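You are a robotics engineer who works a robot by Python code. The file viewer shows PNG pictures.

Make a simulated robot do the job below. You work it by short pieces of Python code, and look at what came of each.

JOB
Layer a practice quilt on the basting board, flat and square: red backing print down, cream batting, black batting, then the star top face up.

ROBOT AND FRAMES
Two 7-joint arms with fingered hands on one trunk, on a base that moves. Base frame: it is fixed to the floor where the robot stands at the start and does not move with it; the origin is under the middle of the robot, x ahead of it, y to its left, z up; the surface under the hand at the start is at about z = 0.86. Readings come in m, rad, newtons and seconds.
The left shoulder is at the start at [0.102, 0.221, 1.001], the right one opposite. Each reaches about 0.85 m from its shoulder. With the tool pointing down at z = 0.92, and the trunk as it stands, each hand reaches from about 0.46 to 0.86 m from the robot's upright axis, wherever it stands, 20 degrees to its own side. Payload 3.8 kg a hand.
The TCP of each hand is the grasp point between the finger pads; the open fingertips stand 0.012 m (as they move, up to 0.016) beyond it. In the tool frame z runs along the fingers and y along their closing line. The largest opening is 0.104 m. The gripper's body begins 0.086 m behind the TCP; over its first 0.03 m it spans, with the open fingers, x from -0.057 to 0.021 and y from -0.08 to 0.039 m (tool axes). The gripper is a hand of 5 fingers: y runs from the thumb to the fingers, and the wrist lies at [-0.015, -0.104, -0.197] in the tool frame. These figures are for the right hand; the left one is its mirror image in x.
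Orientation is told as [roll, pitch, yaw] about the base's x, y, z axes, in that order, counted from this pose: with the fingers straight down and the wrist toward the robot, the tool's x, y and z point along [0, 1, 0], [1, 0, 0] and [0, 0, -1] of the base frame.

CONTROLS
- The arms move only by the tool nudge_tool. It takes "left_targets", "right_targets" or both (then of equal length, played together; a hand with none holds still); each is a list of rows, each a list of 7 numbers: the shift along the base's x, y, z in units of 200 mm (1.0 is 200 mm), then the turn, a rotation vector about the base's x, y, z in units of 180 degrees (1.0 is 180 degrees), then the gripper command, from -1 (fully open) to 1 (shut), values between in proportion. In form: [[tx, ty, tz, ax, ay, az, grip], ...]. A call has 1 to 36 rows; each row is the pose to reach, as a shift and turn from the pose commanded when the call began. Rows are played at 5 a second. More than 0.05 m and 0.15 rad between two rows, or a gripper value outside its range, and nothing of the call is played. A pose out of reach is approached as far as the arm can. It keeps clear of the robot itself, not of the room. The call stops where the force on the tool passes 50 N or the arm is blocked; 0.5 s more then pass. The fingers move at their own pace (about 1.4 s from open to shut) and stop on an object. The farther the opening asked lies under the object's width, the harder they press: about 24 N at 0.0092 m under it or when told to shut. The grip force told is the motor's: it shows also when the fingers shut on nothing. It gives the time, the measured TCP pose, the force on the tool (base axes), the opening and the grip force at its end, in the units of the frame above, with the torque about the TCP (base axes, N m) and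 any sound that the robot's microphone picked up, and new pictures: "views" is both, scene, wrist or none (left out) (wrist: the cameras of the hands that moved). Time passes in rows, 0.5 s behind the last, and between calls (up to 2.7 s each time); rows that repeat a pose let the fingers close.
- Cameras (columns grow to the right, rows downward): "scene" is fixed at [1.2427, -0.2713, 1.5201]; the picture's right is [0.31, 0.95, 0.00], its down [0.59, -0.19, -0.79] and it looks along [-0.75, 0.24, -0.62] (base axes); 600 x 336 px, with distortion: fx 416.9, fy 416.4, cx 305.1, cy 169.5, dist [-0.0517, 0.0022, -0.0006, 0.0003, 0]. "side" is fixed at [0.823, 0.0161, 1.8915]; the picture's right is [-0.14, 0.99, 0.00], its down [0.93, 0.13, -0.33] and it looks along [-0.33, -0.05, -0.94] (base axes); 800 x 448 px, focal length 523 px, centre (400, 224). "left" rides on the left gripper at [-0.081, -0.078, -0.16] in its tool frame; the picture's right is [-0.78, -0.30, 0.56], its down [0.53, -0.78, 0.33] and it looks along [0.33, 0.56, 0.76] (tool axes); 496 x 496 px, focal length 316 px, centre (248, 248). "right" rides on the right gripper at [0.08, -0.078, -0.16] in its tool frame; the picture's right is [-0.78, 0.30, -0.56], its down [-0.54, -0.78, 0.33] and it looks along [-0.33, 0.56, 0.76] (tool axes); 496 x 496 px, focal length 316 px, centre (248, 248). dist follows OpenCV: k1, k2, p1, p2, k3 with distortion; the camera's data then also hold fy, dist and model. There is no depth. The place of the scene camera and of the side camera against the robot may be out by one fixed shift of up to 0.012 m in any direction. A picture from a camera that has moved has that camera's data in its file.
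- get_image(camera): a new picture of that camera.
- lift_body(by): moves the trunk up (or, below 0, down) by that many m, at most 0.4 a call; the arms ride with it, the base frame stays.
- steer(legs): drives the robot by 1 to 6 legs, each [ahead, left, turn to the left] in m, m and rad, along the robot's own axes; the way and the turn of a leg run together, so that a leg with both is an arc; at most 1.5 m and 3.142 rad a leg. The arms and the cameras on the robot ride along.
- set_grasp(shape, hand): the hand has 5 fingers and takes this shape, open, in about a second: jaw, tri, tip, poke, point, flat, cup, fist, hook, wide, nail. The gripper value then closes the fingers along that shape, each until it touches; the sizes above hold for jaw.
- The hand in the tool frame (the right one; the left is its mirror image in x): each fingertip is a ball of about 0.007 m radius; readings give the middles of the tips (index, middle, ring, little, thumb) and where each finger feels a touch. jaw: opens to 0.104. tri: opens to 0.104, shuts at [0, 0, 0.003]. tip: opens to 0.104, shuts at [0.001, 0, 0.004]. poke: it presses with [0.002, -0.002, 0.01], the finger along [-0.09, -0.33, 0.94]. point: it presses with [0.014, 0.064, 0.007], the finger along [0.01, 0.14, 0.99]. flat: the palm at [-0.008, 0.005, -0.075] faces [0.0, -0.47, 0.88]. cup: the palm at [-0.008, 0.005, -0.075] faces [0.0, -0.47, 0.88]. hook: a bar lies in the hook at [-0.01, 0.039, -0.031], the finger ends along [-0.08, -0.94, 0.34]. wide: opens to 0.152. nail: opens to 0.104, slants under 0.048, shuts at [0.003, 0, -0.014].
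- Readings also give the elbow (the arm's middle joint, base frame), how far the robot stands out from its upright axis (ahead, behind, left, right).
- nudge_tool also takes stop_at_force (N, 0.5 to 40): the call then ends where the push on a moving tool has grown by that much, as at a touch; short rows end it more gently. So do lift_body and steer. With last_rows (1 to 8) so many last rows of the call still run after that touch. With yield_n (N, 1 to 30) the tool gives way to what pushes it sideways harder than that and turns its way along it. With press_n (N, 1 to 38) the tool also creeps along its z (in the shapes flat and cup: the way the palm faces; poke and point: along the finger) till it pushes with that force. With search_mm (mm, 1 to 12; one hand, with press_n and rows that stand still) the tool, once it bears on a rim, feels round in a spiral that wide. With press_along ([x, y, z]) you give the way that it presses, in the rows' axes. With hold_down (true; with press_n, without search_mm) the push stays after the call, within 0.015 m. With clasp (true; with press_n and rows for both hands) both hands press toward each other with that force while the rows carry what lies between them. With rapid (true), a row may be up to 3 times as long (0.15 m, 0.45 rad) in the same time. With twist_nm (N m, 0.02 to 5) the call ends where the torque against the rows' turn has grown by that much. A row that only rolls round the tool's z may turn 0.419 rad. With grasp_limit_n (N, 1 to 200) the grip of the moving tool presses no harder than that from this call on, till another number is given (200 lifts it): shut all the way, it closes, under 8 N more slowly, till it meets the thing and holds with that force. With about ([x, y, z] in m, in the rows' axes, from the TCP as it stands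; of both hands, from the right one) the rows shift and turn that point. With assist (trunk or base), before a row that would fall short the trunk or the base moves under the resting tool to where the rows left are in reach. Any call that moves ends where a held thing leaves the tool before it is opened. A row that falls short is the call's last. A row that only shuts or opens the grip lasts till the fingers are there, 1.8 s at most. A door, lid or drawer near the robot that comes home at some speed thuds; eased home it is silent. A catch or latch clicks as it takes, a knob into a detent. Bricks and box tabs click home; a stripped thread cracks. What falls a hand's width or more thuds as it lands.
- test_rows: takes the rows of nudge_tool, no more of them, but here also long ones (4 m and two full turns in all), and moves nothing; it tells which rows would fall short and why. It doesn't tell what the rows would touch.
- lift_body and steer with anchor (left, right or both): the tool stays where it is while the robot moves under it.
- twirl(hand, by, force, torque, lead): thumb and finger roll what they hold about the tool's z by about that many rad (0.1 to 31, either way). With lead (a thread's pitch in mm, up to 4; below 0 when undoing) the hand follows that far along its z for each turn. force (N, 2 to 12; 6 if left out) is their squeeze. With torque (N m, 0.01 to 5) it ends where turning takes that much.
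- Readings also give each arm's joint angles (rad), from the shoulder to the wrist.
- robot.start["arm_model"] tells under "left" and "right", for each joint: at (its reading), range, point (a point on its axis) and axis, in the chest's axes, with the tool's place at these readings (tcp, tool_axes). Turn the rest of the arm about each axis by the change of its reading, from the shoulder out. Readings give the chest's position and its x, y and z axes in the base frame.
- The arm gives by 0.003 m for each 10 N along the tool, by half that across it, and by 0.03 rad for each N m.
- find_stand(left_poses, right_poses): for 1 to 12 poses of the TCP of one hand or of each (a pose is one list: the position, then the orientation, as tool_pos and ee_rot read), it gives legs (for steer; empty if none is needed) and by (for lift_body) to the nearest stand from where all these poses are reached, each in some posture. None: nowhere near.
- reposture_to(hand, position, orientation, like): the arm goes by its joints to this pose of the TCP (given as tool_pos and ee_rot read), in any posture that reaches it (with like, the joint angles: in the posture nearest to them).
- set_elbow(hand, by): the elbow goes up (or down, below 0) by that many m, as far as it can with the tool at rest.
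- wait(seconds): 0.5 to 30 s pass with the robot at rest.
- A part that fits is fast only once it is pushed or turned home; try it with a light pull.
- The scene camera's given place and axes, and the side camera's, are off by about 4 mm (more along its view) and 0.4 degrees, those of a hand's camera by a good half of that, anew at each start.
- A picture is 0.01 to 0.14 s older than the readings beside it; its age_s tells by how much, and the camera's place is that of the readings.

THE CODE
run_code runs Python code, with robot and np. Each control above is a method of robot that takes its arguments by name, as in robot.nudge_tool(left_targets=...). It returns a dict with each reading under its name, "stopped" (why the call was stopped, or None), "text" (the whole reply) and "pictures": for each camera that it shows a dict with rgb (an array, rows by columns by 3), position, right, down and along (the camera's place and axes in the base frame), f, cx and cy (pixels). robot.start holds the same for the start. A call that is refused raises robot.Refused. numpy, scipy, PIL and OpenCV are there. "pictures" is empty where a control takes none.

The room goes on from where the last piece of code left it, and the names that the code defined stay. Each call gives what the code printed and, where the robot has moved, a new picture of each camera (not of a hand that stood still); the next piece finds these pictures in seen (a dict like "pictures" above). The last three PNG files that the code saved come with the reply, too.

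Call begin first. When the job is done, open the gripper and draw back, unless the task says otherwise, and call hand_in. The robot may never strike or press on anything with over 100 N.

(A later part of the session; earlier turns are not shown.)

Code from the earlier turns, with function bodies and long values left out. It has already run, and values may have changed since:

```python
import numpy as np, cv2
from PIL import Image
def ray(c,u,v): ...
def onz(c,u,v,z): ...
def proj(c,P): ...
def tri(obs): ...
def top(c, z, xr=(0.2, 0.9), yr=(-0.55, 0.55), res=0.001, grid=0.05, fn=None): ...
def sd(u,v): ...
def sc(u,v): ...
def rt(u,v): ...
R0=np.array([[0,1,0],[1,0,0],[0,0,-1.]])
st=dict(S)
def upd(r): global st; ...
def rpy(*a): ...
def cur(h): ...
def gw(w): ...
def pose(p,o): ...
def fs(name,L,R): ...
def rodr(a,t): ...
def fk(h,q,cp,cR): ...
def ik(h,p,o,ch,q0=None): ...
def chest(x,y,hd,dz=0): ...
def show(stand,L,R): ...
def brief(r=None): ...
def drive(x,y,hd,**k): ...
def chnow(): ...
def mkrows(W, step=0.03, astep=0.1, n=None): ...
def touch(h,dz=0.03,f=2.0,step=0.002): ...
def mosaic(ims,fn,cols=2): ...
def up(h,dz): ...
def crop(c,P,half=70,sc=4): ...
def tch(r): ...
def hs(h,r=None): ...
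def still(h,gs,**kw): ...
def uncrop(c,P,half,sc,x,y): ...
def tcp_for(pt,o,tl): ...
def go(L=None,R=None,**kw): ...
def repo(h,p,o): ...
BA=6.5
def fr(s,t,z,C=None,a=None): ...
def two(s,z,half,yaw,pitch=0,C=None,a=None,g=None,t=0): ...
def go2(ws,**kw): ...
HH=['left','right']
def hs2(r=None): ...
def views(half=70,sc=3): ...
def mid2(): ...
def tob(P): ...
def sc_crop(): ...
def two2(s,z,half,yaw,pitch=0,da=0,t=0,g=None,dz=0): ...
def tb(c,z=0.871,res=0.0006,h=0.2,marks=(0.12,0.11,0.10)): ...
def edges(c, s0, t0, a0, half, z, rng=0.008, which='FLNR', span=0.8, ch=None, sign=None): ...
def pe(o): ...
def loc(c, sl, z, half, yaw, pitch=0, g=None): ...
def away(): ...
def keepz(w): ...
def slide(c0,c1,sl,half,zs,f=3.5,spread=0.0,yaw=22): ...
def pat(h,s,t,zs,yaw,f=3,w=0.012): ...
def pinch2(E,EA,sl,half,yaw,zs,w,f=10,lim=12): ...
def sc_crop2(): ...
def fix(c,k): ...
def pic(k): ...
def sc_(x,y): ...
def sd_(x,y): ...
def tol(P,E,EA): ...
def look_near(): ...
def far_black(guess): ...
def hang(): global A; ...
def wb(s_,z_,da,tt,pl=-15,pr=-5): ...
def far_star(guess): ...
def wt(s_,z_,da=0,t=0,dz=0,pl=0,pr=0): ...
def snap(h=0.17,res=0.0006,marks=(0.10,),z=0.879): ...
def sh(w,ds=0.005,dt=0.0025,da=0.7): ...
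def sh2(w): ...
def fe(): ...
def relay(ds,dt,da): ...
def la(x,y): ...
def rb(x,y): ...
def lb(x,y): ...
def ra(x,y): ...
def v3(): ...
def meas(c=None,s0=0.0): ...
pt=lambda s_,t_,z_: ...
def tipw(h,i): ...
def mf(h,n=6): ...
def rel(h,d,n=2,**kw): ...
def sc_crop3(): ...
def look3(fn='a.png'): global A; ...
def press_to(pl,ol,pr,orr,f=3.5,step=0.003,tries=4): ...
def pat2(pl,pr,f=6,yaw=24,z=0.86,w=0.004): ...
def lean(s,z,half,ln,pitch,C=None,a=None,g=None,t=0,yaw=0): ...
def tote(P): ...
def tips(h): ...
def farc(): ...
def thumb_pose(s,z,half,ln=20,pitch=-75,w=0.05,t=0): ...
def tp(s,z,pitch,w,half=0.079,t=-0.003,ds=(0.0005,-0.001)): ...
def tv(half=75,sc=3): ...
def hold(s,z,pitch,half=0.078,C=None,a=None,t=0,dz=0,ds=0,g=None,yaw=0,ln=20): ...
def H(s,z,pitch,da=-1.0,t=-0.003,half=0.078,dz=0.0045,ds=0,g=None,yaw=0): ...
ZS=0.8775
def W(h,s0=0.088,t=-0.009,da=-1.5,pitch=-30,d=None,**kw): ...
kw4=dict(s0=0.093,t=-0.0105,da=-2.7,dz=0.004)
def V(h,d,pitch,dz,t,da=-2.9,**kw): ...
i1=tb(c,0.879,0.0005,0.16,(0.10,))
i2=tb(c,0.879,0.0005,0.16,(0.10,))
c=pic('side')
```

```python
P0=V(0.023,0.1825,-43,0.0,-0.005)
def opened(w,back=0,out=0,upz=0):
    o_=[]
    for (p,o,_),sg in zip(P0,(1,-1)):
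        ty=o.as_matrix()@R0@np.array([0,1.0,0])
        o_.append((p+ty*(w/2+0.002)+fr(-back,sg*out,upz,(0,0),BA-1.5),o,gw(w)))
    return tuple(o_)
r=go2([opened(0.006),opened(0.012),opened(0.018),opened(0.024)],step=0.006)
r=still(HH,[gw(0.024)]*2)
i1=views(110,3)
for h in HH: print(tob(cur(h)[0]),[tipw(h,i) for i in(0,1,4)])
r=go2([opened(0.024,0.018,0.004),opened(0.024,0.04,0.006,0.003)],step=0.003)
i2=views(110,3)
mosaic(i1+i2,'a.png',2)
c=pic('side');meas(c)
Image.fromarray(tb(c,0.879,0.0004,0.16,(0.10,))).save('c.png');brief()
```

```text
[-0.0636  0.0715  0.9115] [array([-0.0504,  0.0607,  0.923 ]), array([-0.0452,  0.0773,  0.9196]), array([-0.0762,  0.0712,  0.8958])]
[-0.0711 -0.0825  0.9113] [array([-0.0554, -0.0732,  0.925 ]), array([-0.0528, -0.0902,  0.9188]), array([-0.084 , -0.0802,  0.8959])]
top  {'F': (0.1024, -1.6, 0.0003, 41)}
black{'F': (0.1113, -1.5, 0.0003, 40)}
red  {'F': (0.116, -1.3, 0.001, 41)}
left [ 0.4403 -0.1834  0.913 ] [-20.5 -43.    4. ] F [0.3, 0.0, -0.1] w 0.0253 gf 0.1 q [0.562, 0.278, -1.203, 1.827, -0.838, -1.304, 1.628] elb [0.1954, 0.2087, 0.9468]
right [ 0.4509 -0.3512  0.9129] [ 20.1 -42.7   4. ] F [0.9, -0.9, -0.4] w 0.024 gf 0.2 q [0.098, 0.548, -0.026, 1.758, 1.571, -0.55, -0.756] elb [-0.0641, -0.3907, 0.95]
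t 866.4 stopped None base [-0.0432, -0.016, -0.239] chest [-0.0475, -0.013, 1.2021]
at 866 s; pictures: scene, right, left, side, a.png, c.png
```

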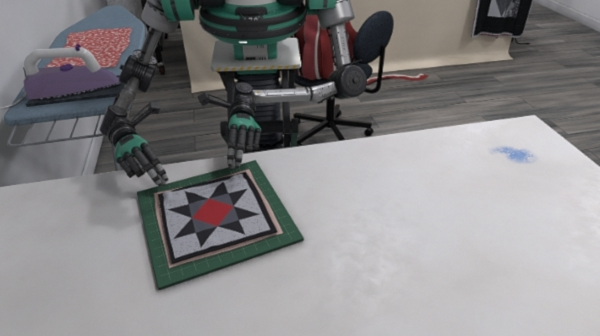

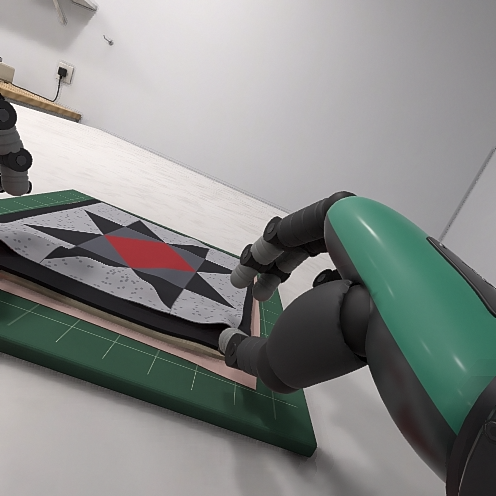

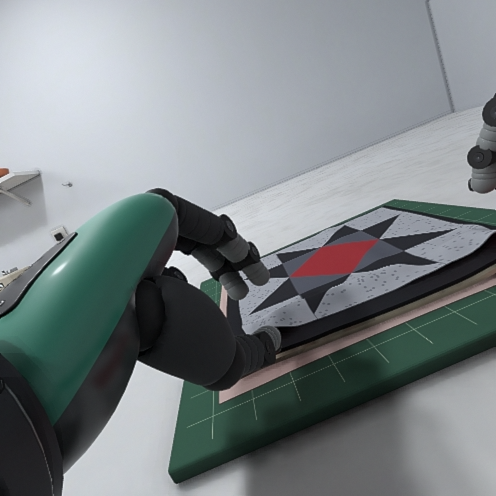

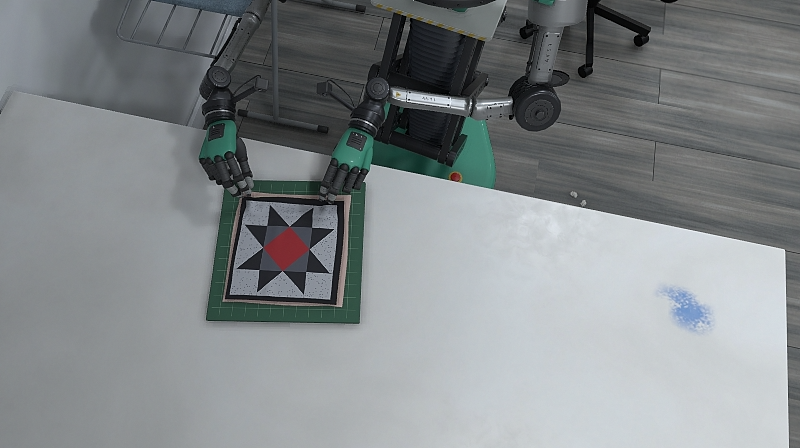

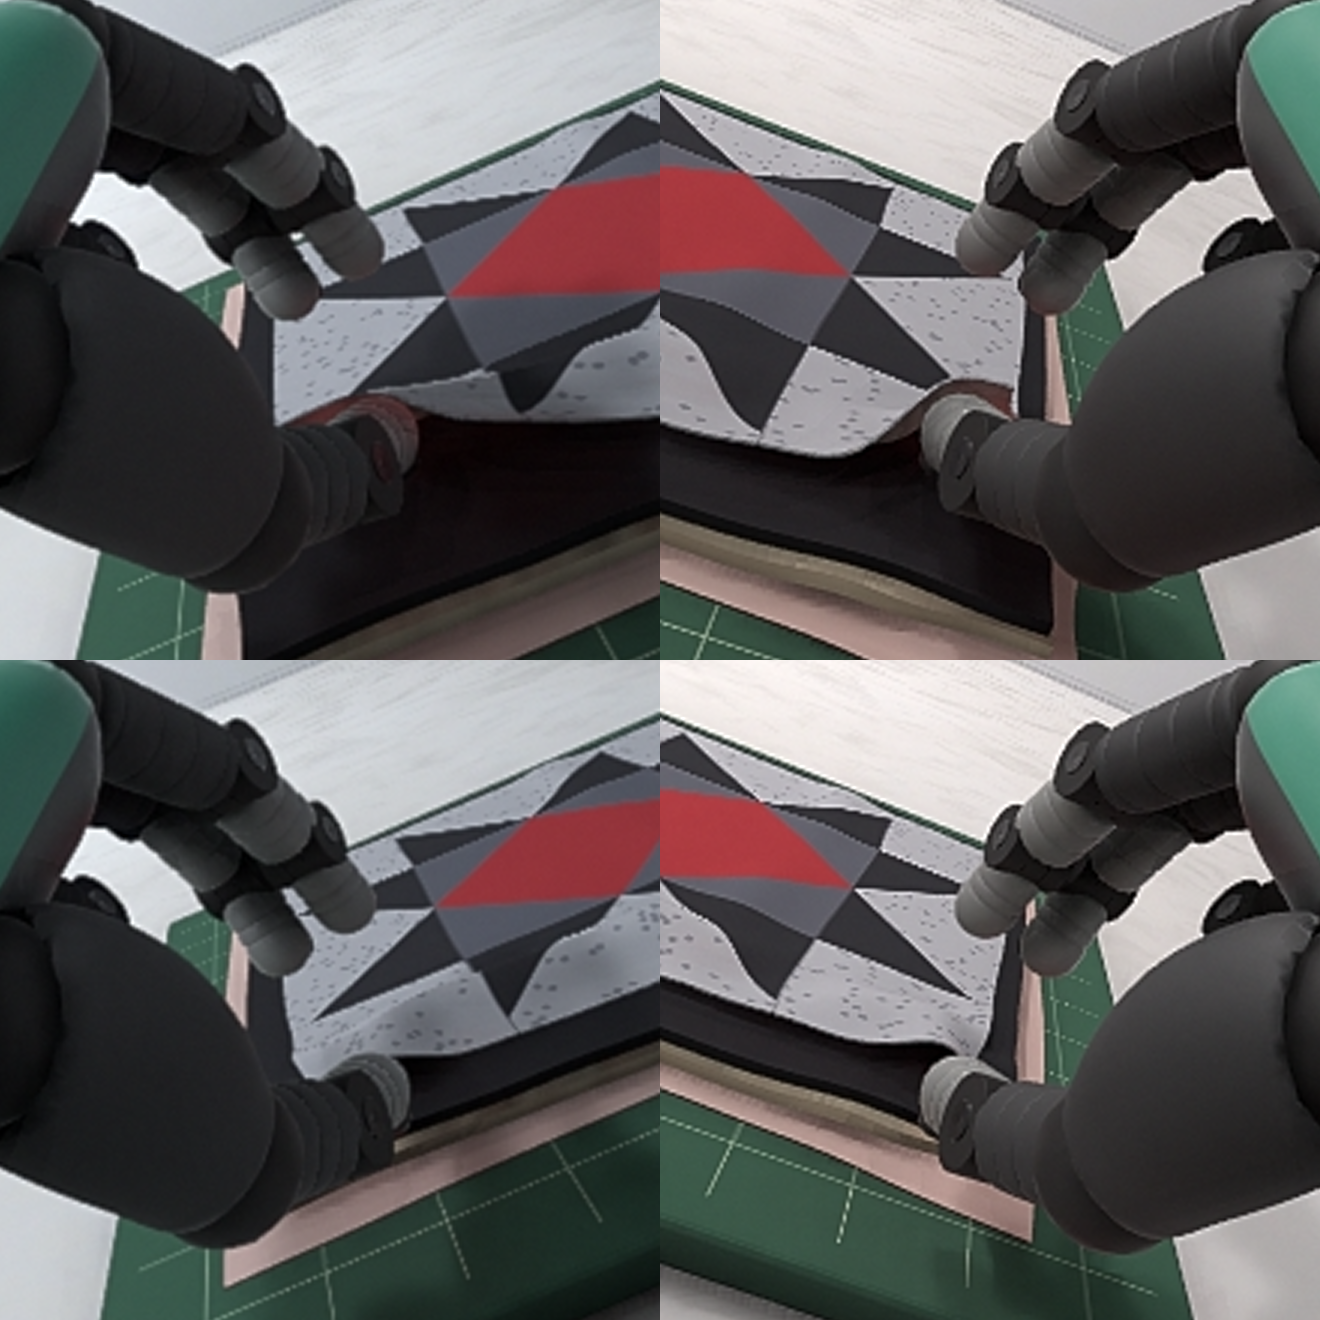

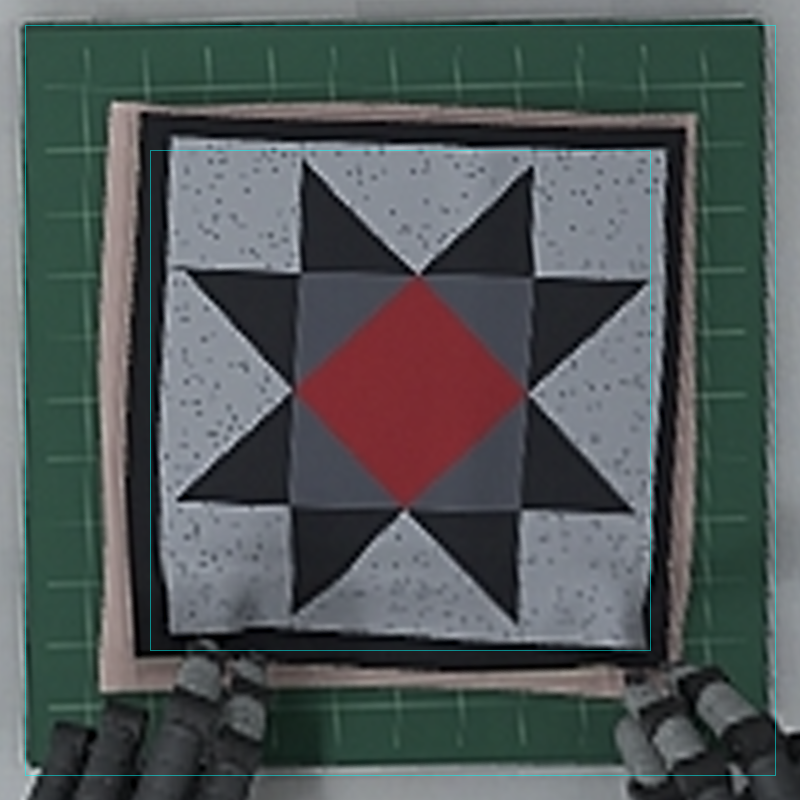

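```python
go2([opened(0.024,0.045,0.008,0.03)],step=0.008)
go2(lean(-0.125,0.95,0.10,12,-25,g=gw(0.012),yaw=12),step=0.01,astep=0.06)
A={k:pic(k) for k in('left','right','side','scene')}
mosaic([tb(A[k],0.879,0.0005,0.14,()) for k in('side','scene','left','right')],'a.png',2)
Image.fromarray(A['left']['rgb']).resize((992,992),Image.LANCZOS).save('b.png')
Image.fromarray(A['right']['rgb']).resize((992,992),Image.LANCZOS).save('c.png');brief()
```

```text
left [ 0.4163 -0.1672  0.9487] [ -6.2 -26.8  -6.9] F [1.2, -0.2, -0.2] w 0.0104 gf 0.1 q [0.623, 0.236, -1.065, 2.025, -0.41, -1.552, 1.168] elb [0.21, 0.1969, 0.9557]
right [ 0.4357 -0.3631  0.9505] [  5.8 -27.5  19.5] F [-1.0, 0.6, 0.4] w 0.0116 gf 0.1 q [0.283, 0.799, -0.131, 1.843, 1.326, -0.812, -0.407] elb [-0.0464, -0.4552, 1.004]
t 869.7 stopped None base [-0.0432, -0.016, -0.239] chest [-0.0467, -0.0124, 1.2015]
at 870 s; pictures: scene, right, left, side, a.png, b.png, c.png
```

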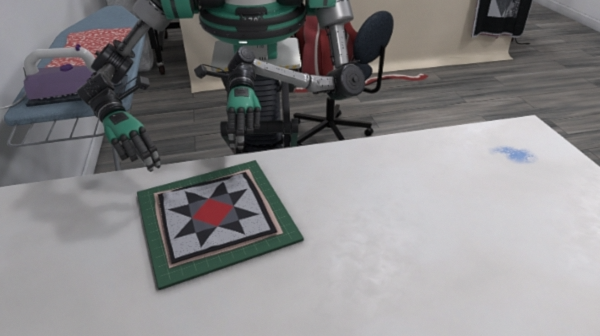

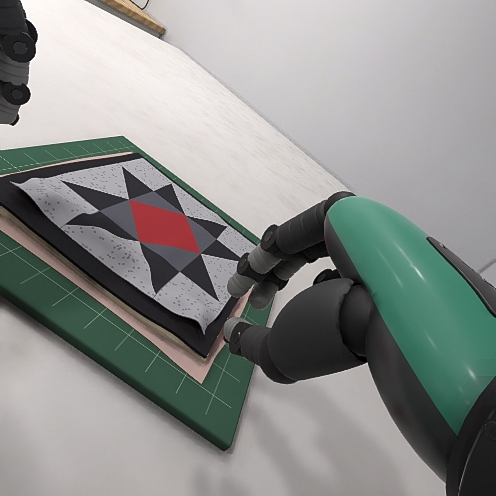

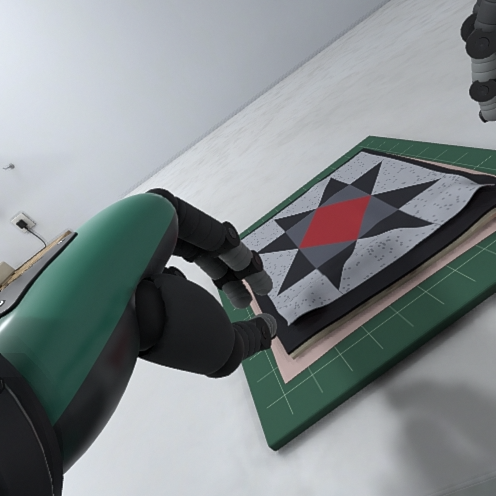

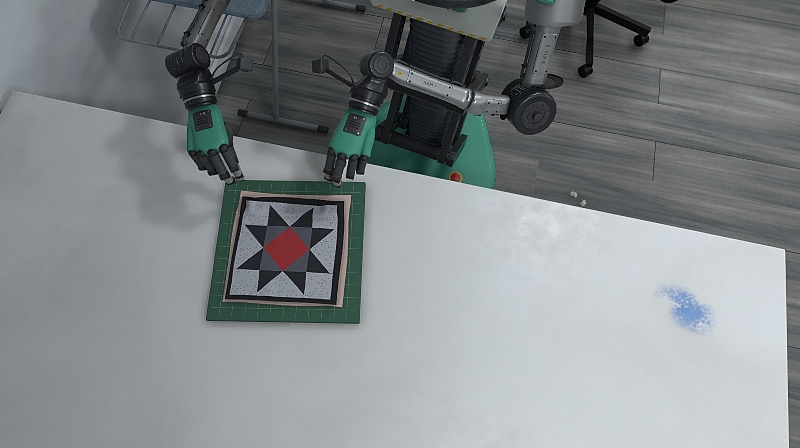

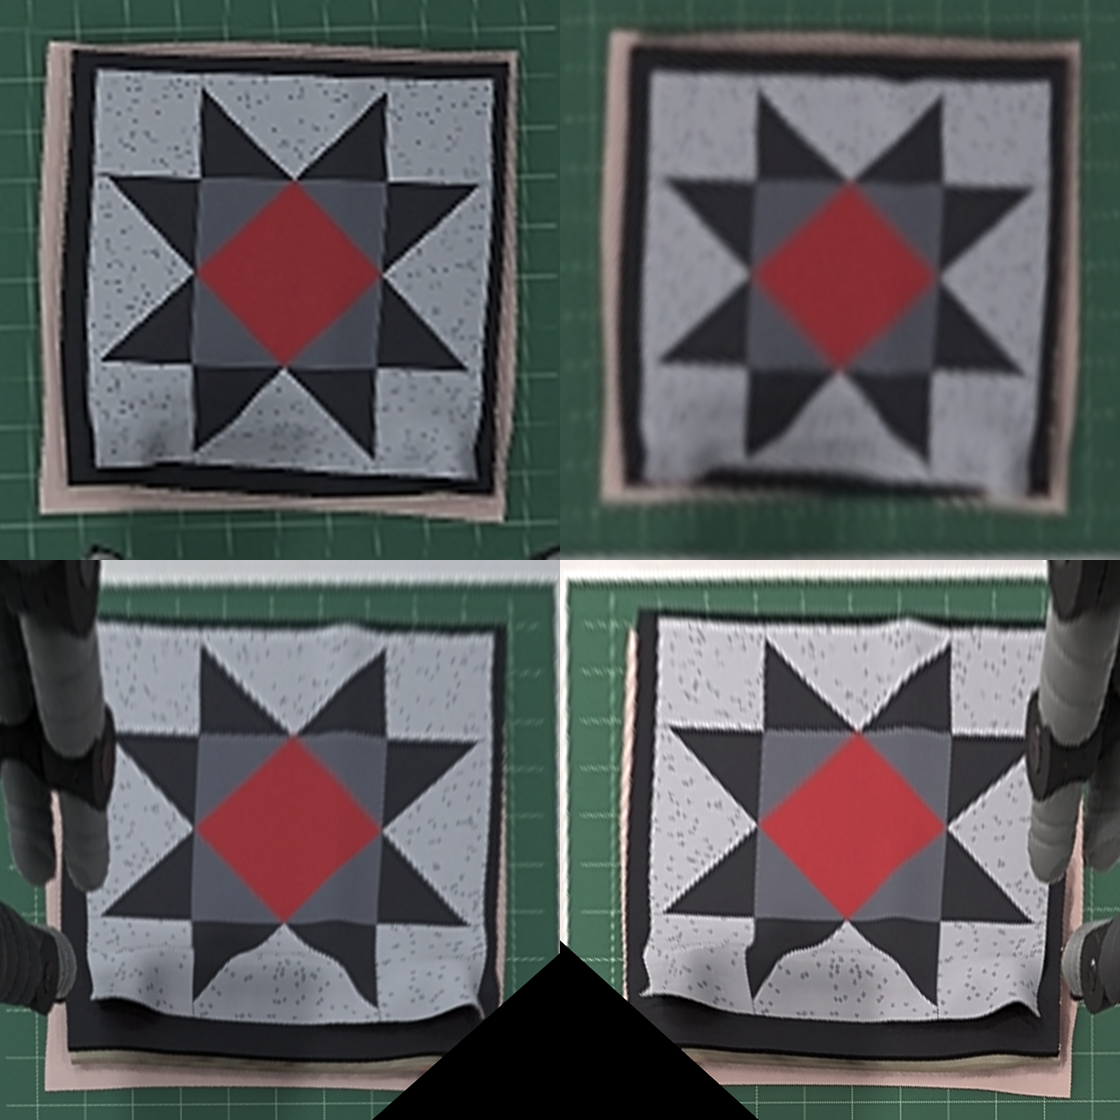

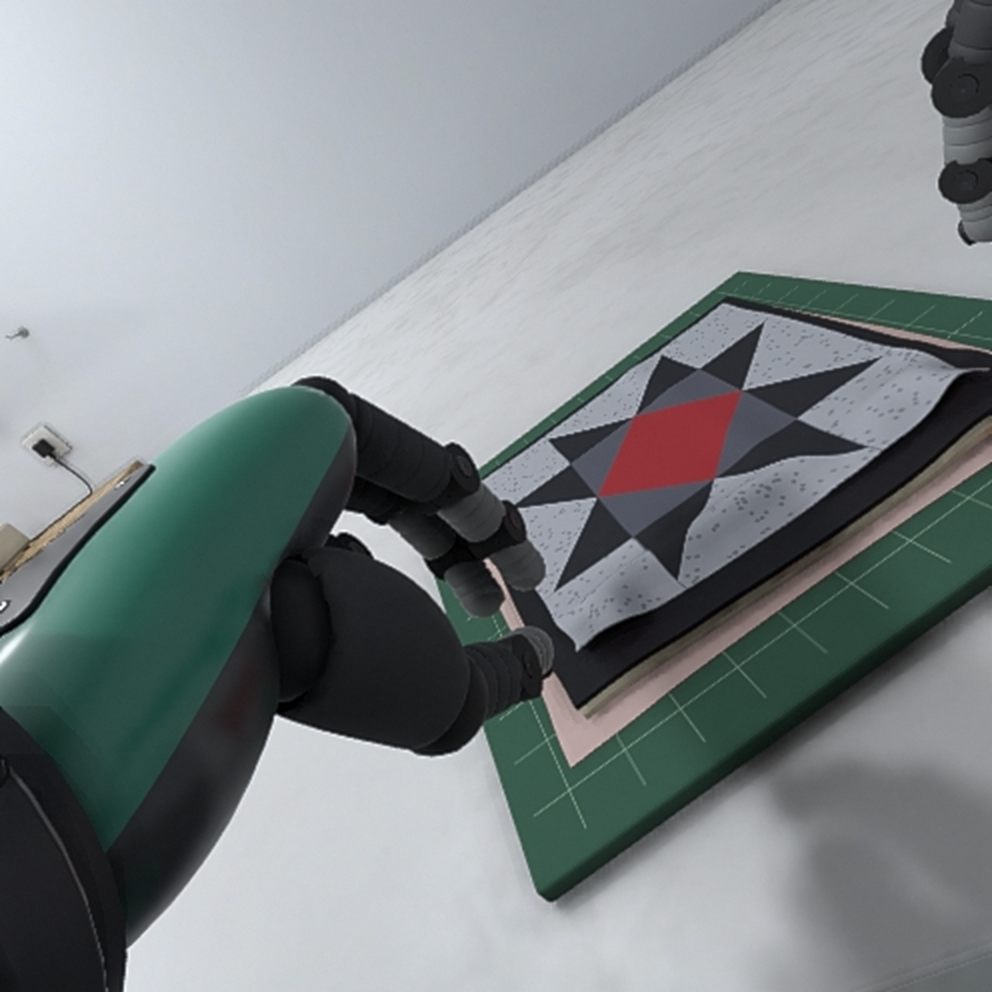

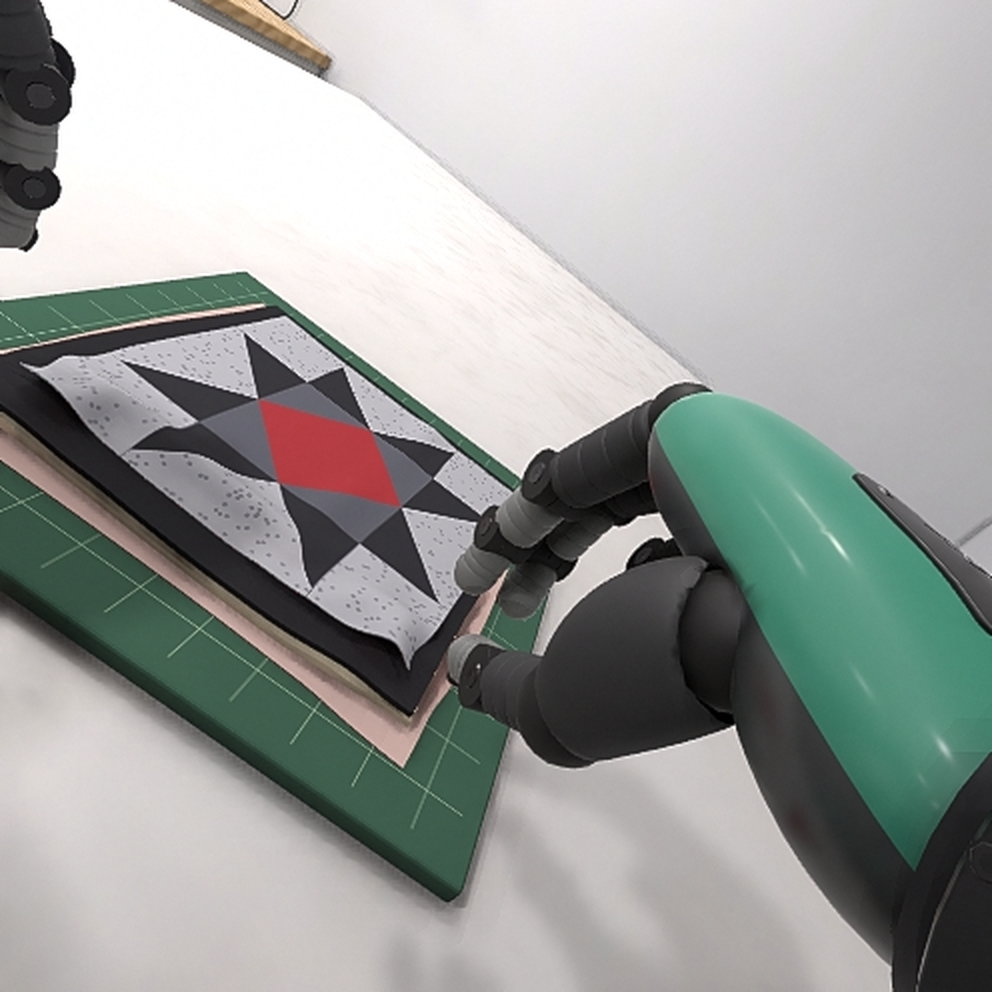

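```python
for n,l,r_ in[('humpL',(612,626),(46,377)),('humpR',(962,372),(392,638)),('cornL',(577,651),(21,363)),('cornR',(990,370),(409,670)),('seamL',(683,587),(122,458)),('seamR',(880,448),(306,597)),('mid',(716,478),(281,483)),('starL',(634,538),(200,421)),('farR',(723,301),(0,0)),('blkL',(577,707),(-30,385))][:8]:
    X,e=tri([(A['left'],l[0]/2,l[1]/2),(A['right'],r_[0]/2,r_[1]/2)]);print(n,tob(X),e)
r=drive(0.015,-0.04,-14);brief()
def PP(s,t,z,h,yaw=24,pitch=-8): return (fr(s,t,z),rpy(0,0,BA)*rpy(0,pitch,0)*rpy(0,0,-yaw if h=='left' else yaw),gw(0.012))
print(go(L=[PP(-0.08,0.075,0.94,'left'),PP(-0.085,0.073,0.89,'left')],R=[PP(-0.08,-0.085,0.94,'right'),PP(-0.088,-0.085,0.89,'right')],test=True))
```

```text
humpL [-0.0939  0.0761  0.8938] [0.0013, 0.0013]
humpR [-0.0945 -0.0857  0.8921] [0.0007, 0.0007]
cornL [-0.0849  0.0939  0.885 ] [0.0007, 0.0007]
cornR [-0.0916 -0.0992  0.8815] [0.0004, 0.0004]
seamL [-0.0836  0.0436  0.8763] [0.0004, 0.0004]
seamR [-0.0907 -0.0491  0.8808] [0.0003, 0.0003]
mid [-0.0382 -0.0034  0.8774] [0.0008, 0.0008]
starL [-0.0368  0.0439  0.877 ] [0.0011, 0.0011]
left [ 0.4731 -0.1939  0.9492] [ -6.2 -26.9  -7.3] F [0.5, -0.8, 0.0] w 0.0119 gf 0.1 q [0.621, 0.236, -1.066, 2.025, -0.412, -1.55, 1.169] elb [0.2678, 0.173, 0.9561]
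right [ 0.4922 -0.3905  0.9497] [  5.8 -27.5  19.1] F [-0.8, 0.8, 0.3] w 0.01 gf 0.0 q [0.281, 0.799, -0.129, 1.843, 1.326, -0.812, -0.407] elb [0.0125, -0.4739, 1.0017]
t 871.5 stopped None base [0.0134, -0.0321, -0.249] chest [0.0102, -0.0358, 1.2014]
every row is in reach
left fingertips at the last pose, as now bent (base frame): [[0.468, -0.199, 0.887], [0.473, -0.182, 0.888], [0.451, -0.161, 0.945], [0.452, -0.151, 0.952], [0.445, -0.182, 0.885]]
right fingertips at the last pose, as now bent (base frame): [[0.482, -0.331, 0.886], [0.491, -0.346, 0.888], [0.474, -0.371, 0.944], [0.478, -0.381, 0.951], [0.463, -0.352, 0.885]]
at 872 s; pictures: scene, right, left, side
```

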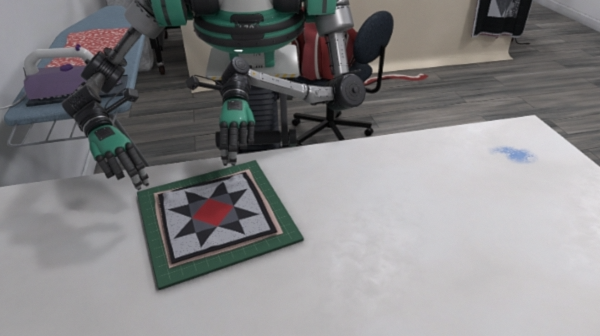

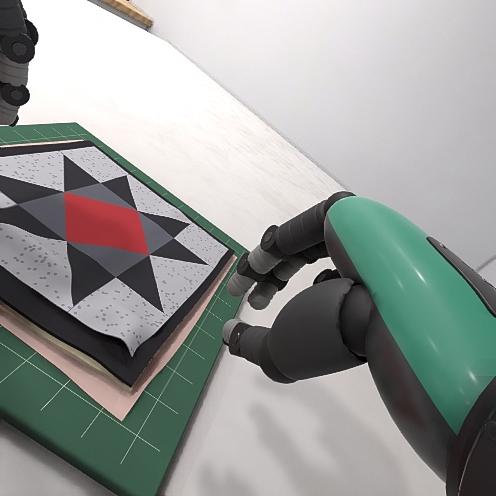

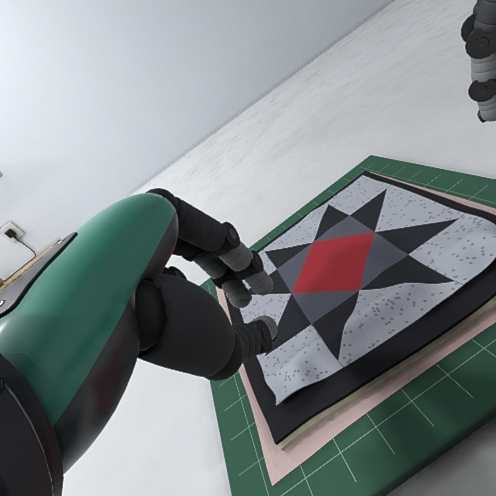

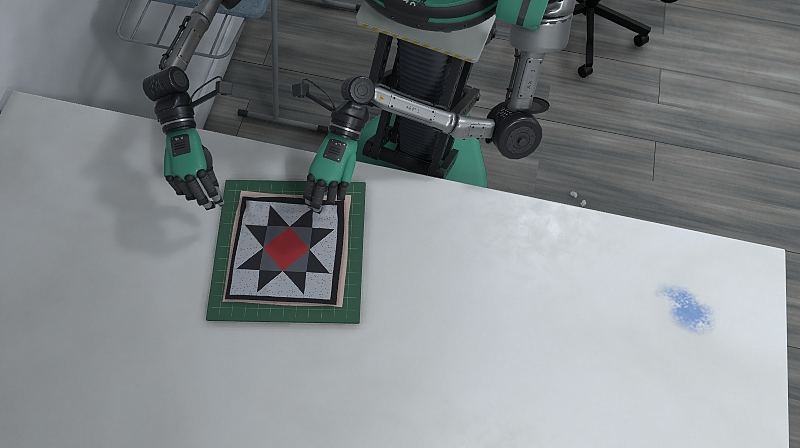

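```python
def patb(l,r_,f=4,w=0.008,yaw=20,n=8,zs=0.879):
    P=lambda z:dict(L=(fr(l[0],l[1],z),rpy(0,0,BA-yaw),gw(w)),R=(fr(r_[0],r_[1],z),rpy(0,0,BA+yaw),gw(w)))
    go(**P(zs+0.045),step=0.015,astep=0.08);go(**P(zs+0.016),step=0.005)
    r=still(HH,[gw(w)]*n,press_n=f,press_along=[0,0,-1])
    for h in HH: print(h,tob(cur(h)[0]),st[h+'_wrist_force'],[tipw(h,i) for i in(0,1,4)])
    im=views(80,3)
    for k_ in range(3):
        r=go(**P(zs+0.04),step=0.006)
        if not r['stopped']: break
    return im
def inspect_near():
    global A
    go2(lean(-0.115,0.95,0.10,12,-22,g=gw(0.012),yaw=12),step=0.012,astep=0.08)
    A={k:pic(k) for k in('left','right','side','scene')}
    mosaic([tb(A[k],0.879,0.0005,0.14,()) for k in('side','scene','left','right')],'a.png',2)
    meas(A['side'])
im=patb((-0.081,0.072),(-0.083,-0.082))
mosaic(im,'b.png',2)
inspect_near();brief()
```

```text
left [-0.0803  0.0706  0.8876] [0.4, 0.3, 4.5] [array([-0.0727,  0.0591,  0.8837]), array([-0.0676,  0.0744,  0.8835]), array([-0.0911,  0.0748,  0.8841])]
right [-0.083  -0.0791  0.8877] [0.1, 0.6, 4.0] [array([-0.0752, -0.0668,  0.8839]), array([-0.07  , -0.0841,  0.8849]), array([-0.0935, -0.0835,  0.8849])]
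top  {'F': (0.102, -1.7, 0.0003, 40)}
black{'F': (0.1109, -1.8, 0.0003, 40)}
red  {'F': (0.1157, -1.4, 0.001, 41)}
left [ 0.4266 -0.1655  0.9498] [ -6.8 -23.9  -6.6] F [-0.2, 0.8, 0.5] w 0.0127 gf 0.0 q [0.649, 0.337, -1.168, 2.203, -0.354, -1.709, 1.26] elb [0.2762, 0.1962, 0.9619]
right [ 0.4454 -0.3623  0.9507] [  7.3 -24.1  19. ] F [-0.5, 0.3, 0.5] w 0.0108 gf 0.0 q [0.112, 0.899, -0.066, 2.046, 1.283, -0.801, -0.241] elb [-0.0271, -0.4894, 1.0164]
t 880.6 stopped None base [0.0134, -0.0321, -0.249] chest [0.012, -0.036, 1.2007]
at 881 s; pictures: scene, right, left, side, b.png, a.png
```

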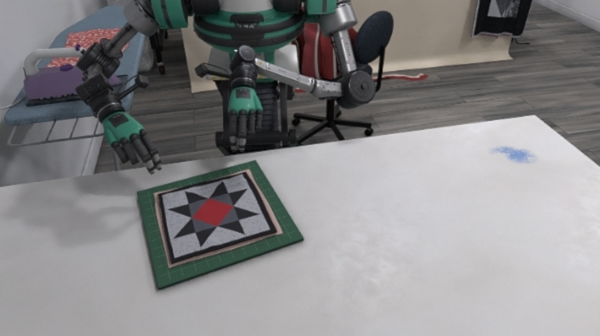

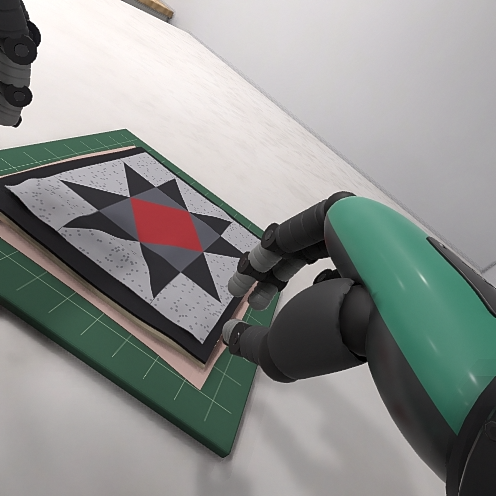

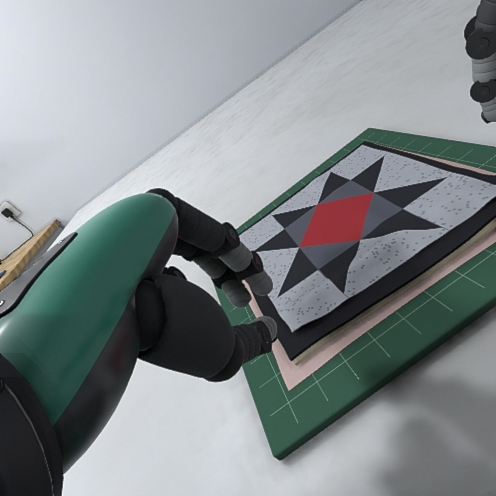

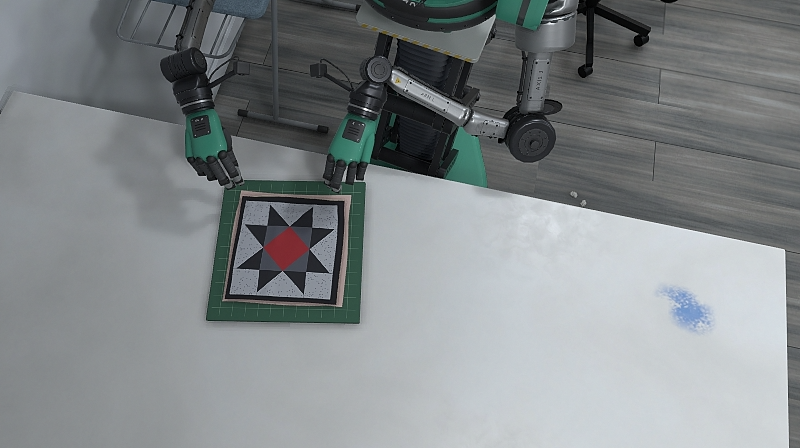

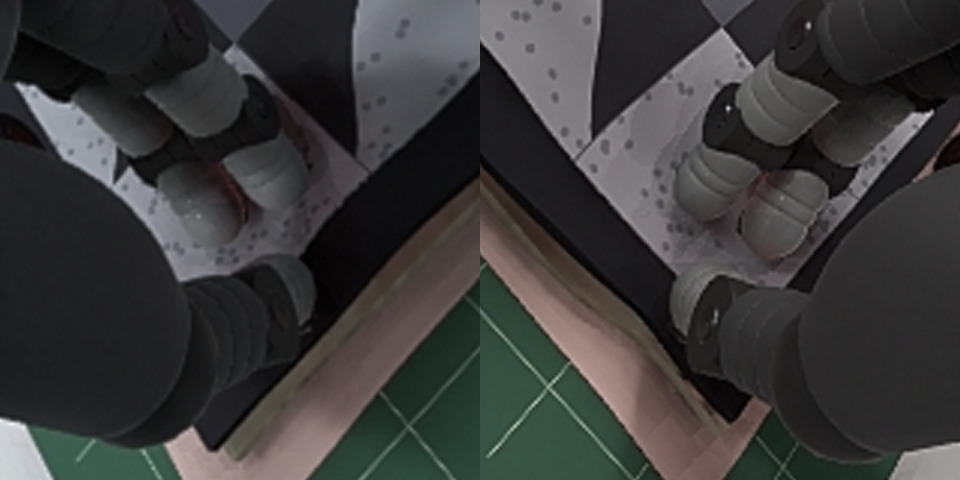

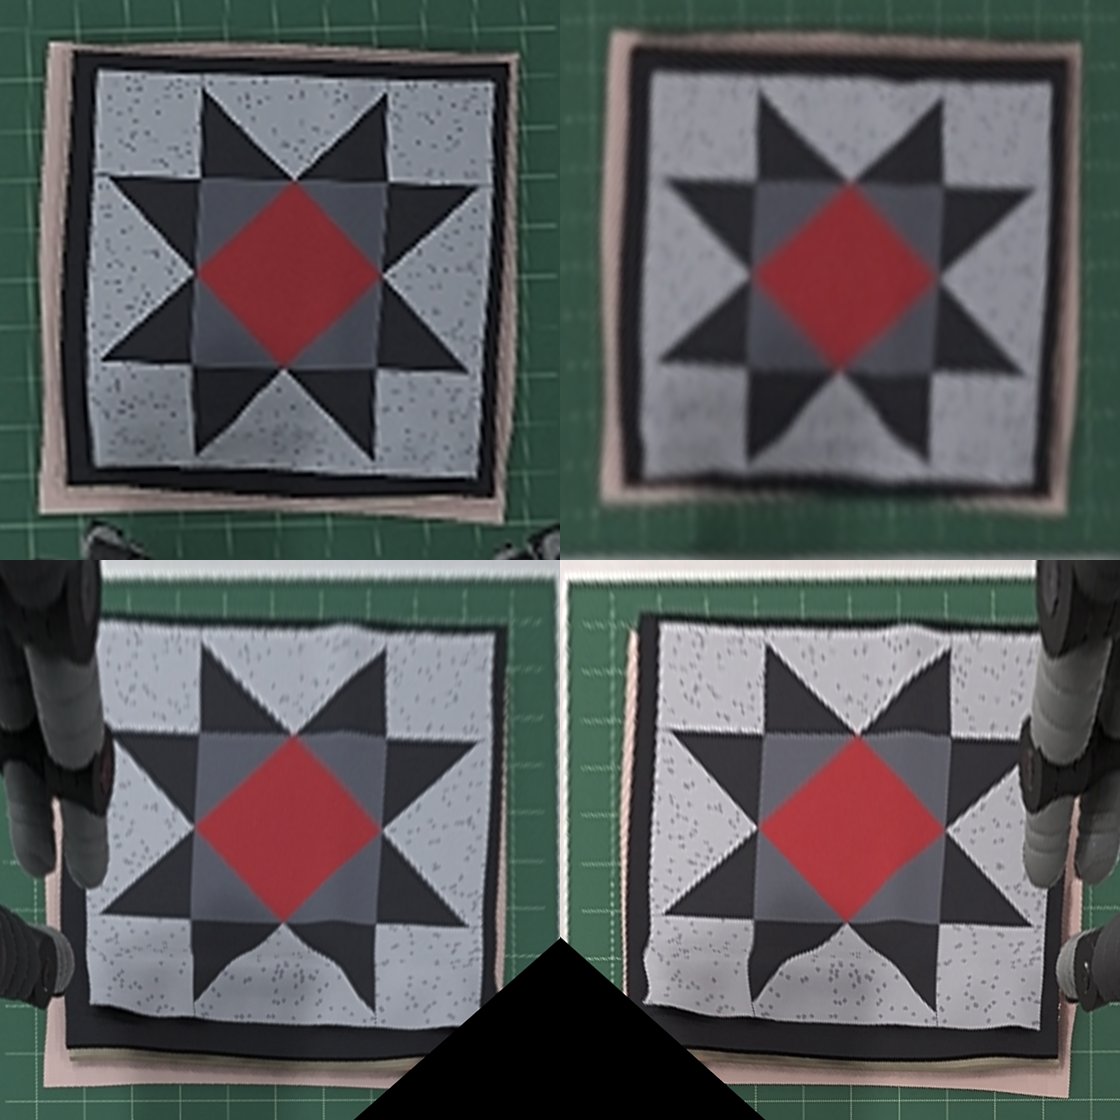

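```python
def pat1(h,s,t,yaw,f=4,w=0.005,zs=0.879):
    o=rpy(0,0,BA+yaw);k_=h[0].upper()
    go(**{k_:(fr(s,t,zs+0.04),o,gw(w))},step=0.015,astep=0.08);go(**{k_:(fr(s,t,zs+0.016),o)},step=0.006)
    r=still(h,[gw(w)]*8,press_n=f,press_along=[0,0,-1]);print(h,'pat',tob(cur(h)[0]),st[h+'_wrist_force'],st[h+'_gripper_force'])
    for i in range(3):
        r=go(**{k_:(fr(s,t,zs+0.04),o)},step=0.006)
        if not r['stopped']: break
go(L=(fr(-0.09,0.19,0.96),rpy(0,0,BA-25)*rpy(0,-15,0)),step=0.015)
for t in(-0.012,0.012,0.035): pat1('right',-0.0765,t,20)
go(R=(fr(-0.08,-0.10,0.95),rpy(0,0,BA+18)*rpy(0,-15,0)),step=0.015)
go(L=(fr(-0.08,0.12,0.94),rpy(0,0,BA-20)),step=0.015)
pat1('left',-0.078,0.083,-20)
go2(lean(-0.10,0.95,0.10,12,-25,g=gw(0.012),yaw=10),step=0.012,astep=0.08)
A={k:pic(k) for k in('left','right','side','scene')}
mosaic([tb(A[k],0.879,0.0005,0.14,()) for k in('side','scene','left','right')],'a.png',2)
meas(A['side']);brief()
```

```text
right pat [-0.0751 -0.0111  0.8864] [0.9, 0.3, 1.3] 4.7
STOPPED: stopped in row 4 (right hand): the held thing left the tool; the commanded pose is now the measured one
right pat [-0.076   0.0123  0.8877] [-0.5, 0.2, 4.3] 0.1
right pat [-0.0762  0.0354  0.8878] [-0.5, 0.0, 4.4] 0.2
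left pat [-0.0781  0.083   0.8886] [0.0, -0.2, 4.2] 0.1
top  {'F': (0.101, -1.7, 0.0003, 39)}
black{'F': (0.11, -1.7, 0.0004, 41)}
red  {'F': (0.1146, -1.2, 0.0011, 41)}
left [ 0.4406 -0.1639  0.9496] [ -7.1 -26.7  -4.7] F [-0.2, 0.0, -0.4] w 0.01 gf 0.0 q [0.712, 0.367, -1.215, 2.173, -0.363, -1.702, 1.333] elb [0.2895, 0.2033, 0.9698]
right [ 0.4618 -0.3627  0.9496] [  6.9 -26.8  17.6] F [-0.2, -0.1, 0.0] w 0.0082 gf 0.0 q [0.143, 0.883, -0.11, 2.023, 1.237, -0.738, -0.22] elb [-0.0204, -0.4866, 1.0097]
t 914.7 stopped None base [0.0134, -0.0321, -0.249] chest [0.011, -0.0372, 1.2005]
at 915 s; pictures: scene, right, left, side, a.png
```

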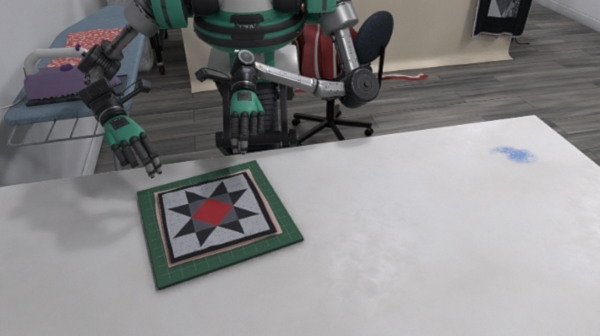

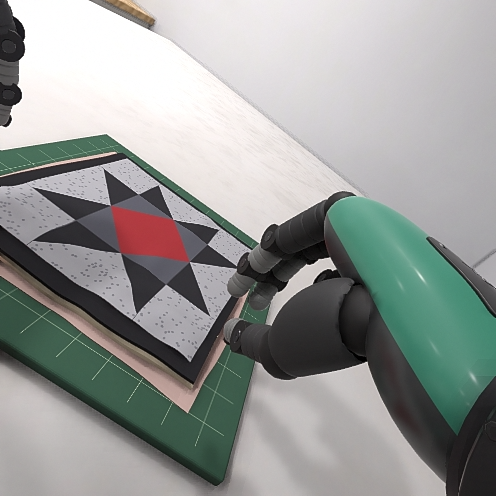

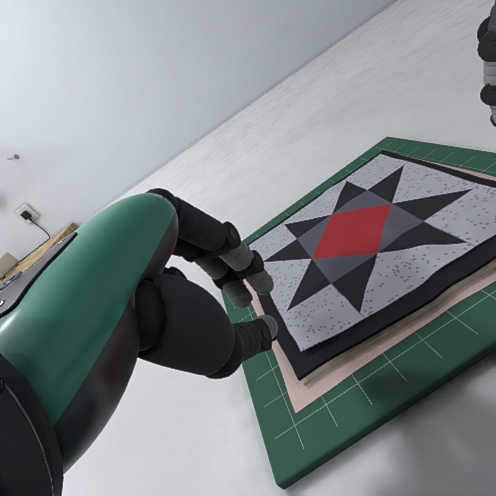

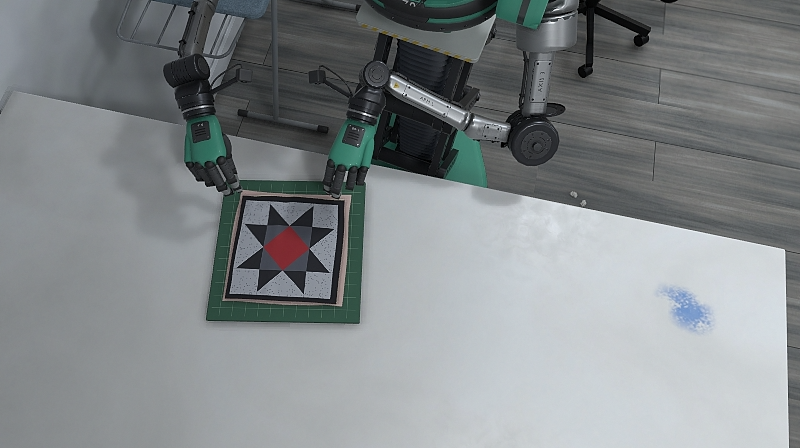

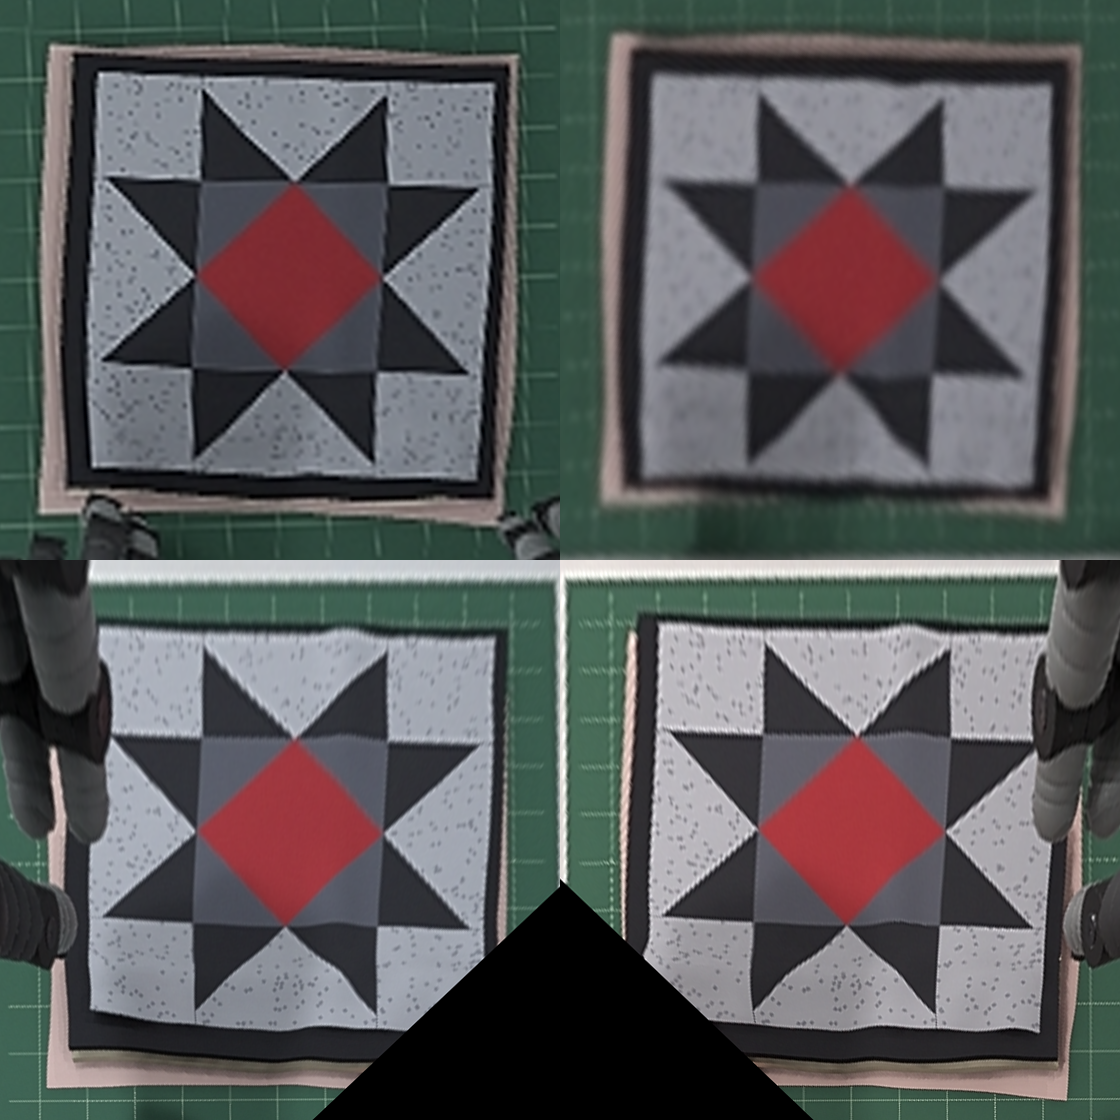

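```python
Image.fromarray(A['left']['rgb'][130:430,226:496]).resize((1080,1200),Image.LANCZOS).save('b.png')
Image.fromarray(A['right']['rgb'][130:430,0:270]).resize((1080,1200),Image.LANCZOS).save('c.png')
```

```text
at 915 s; pictures: b.png, c.png
```

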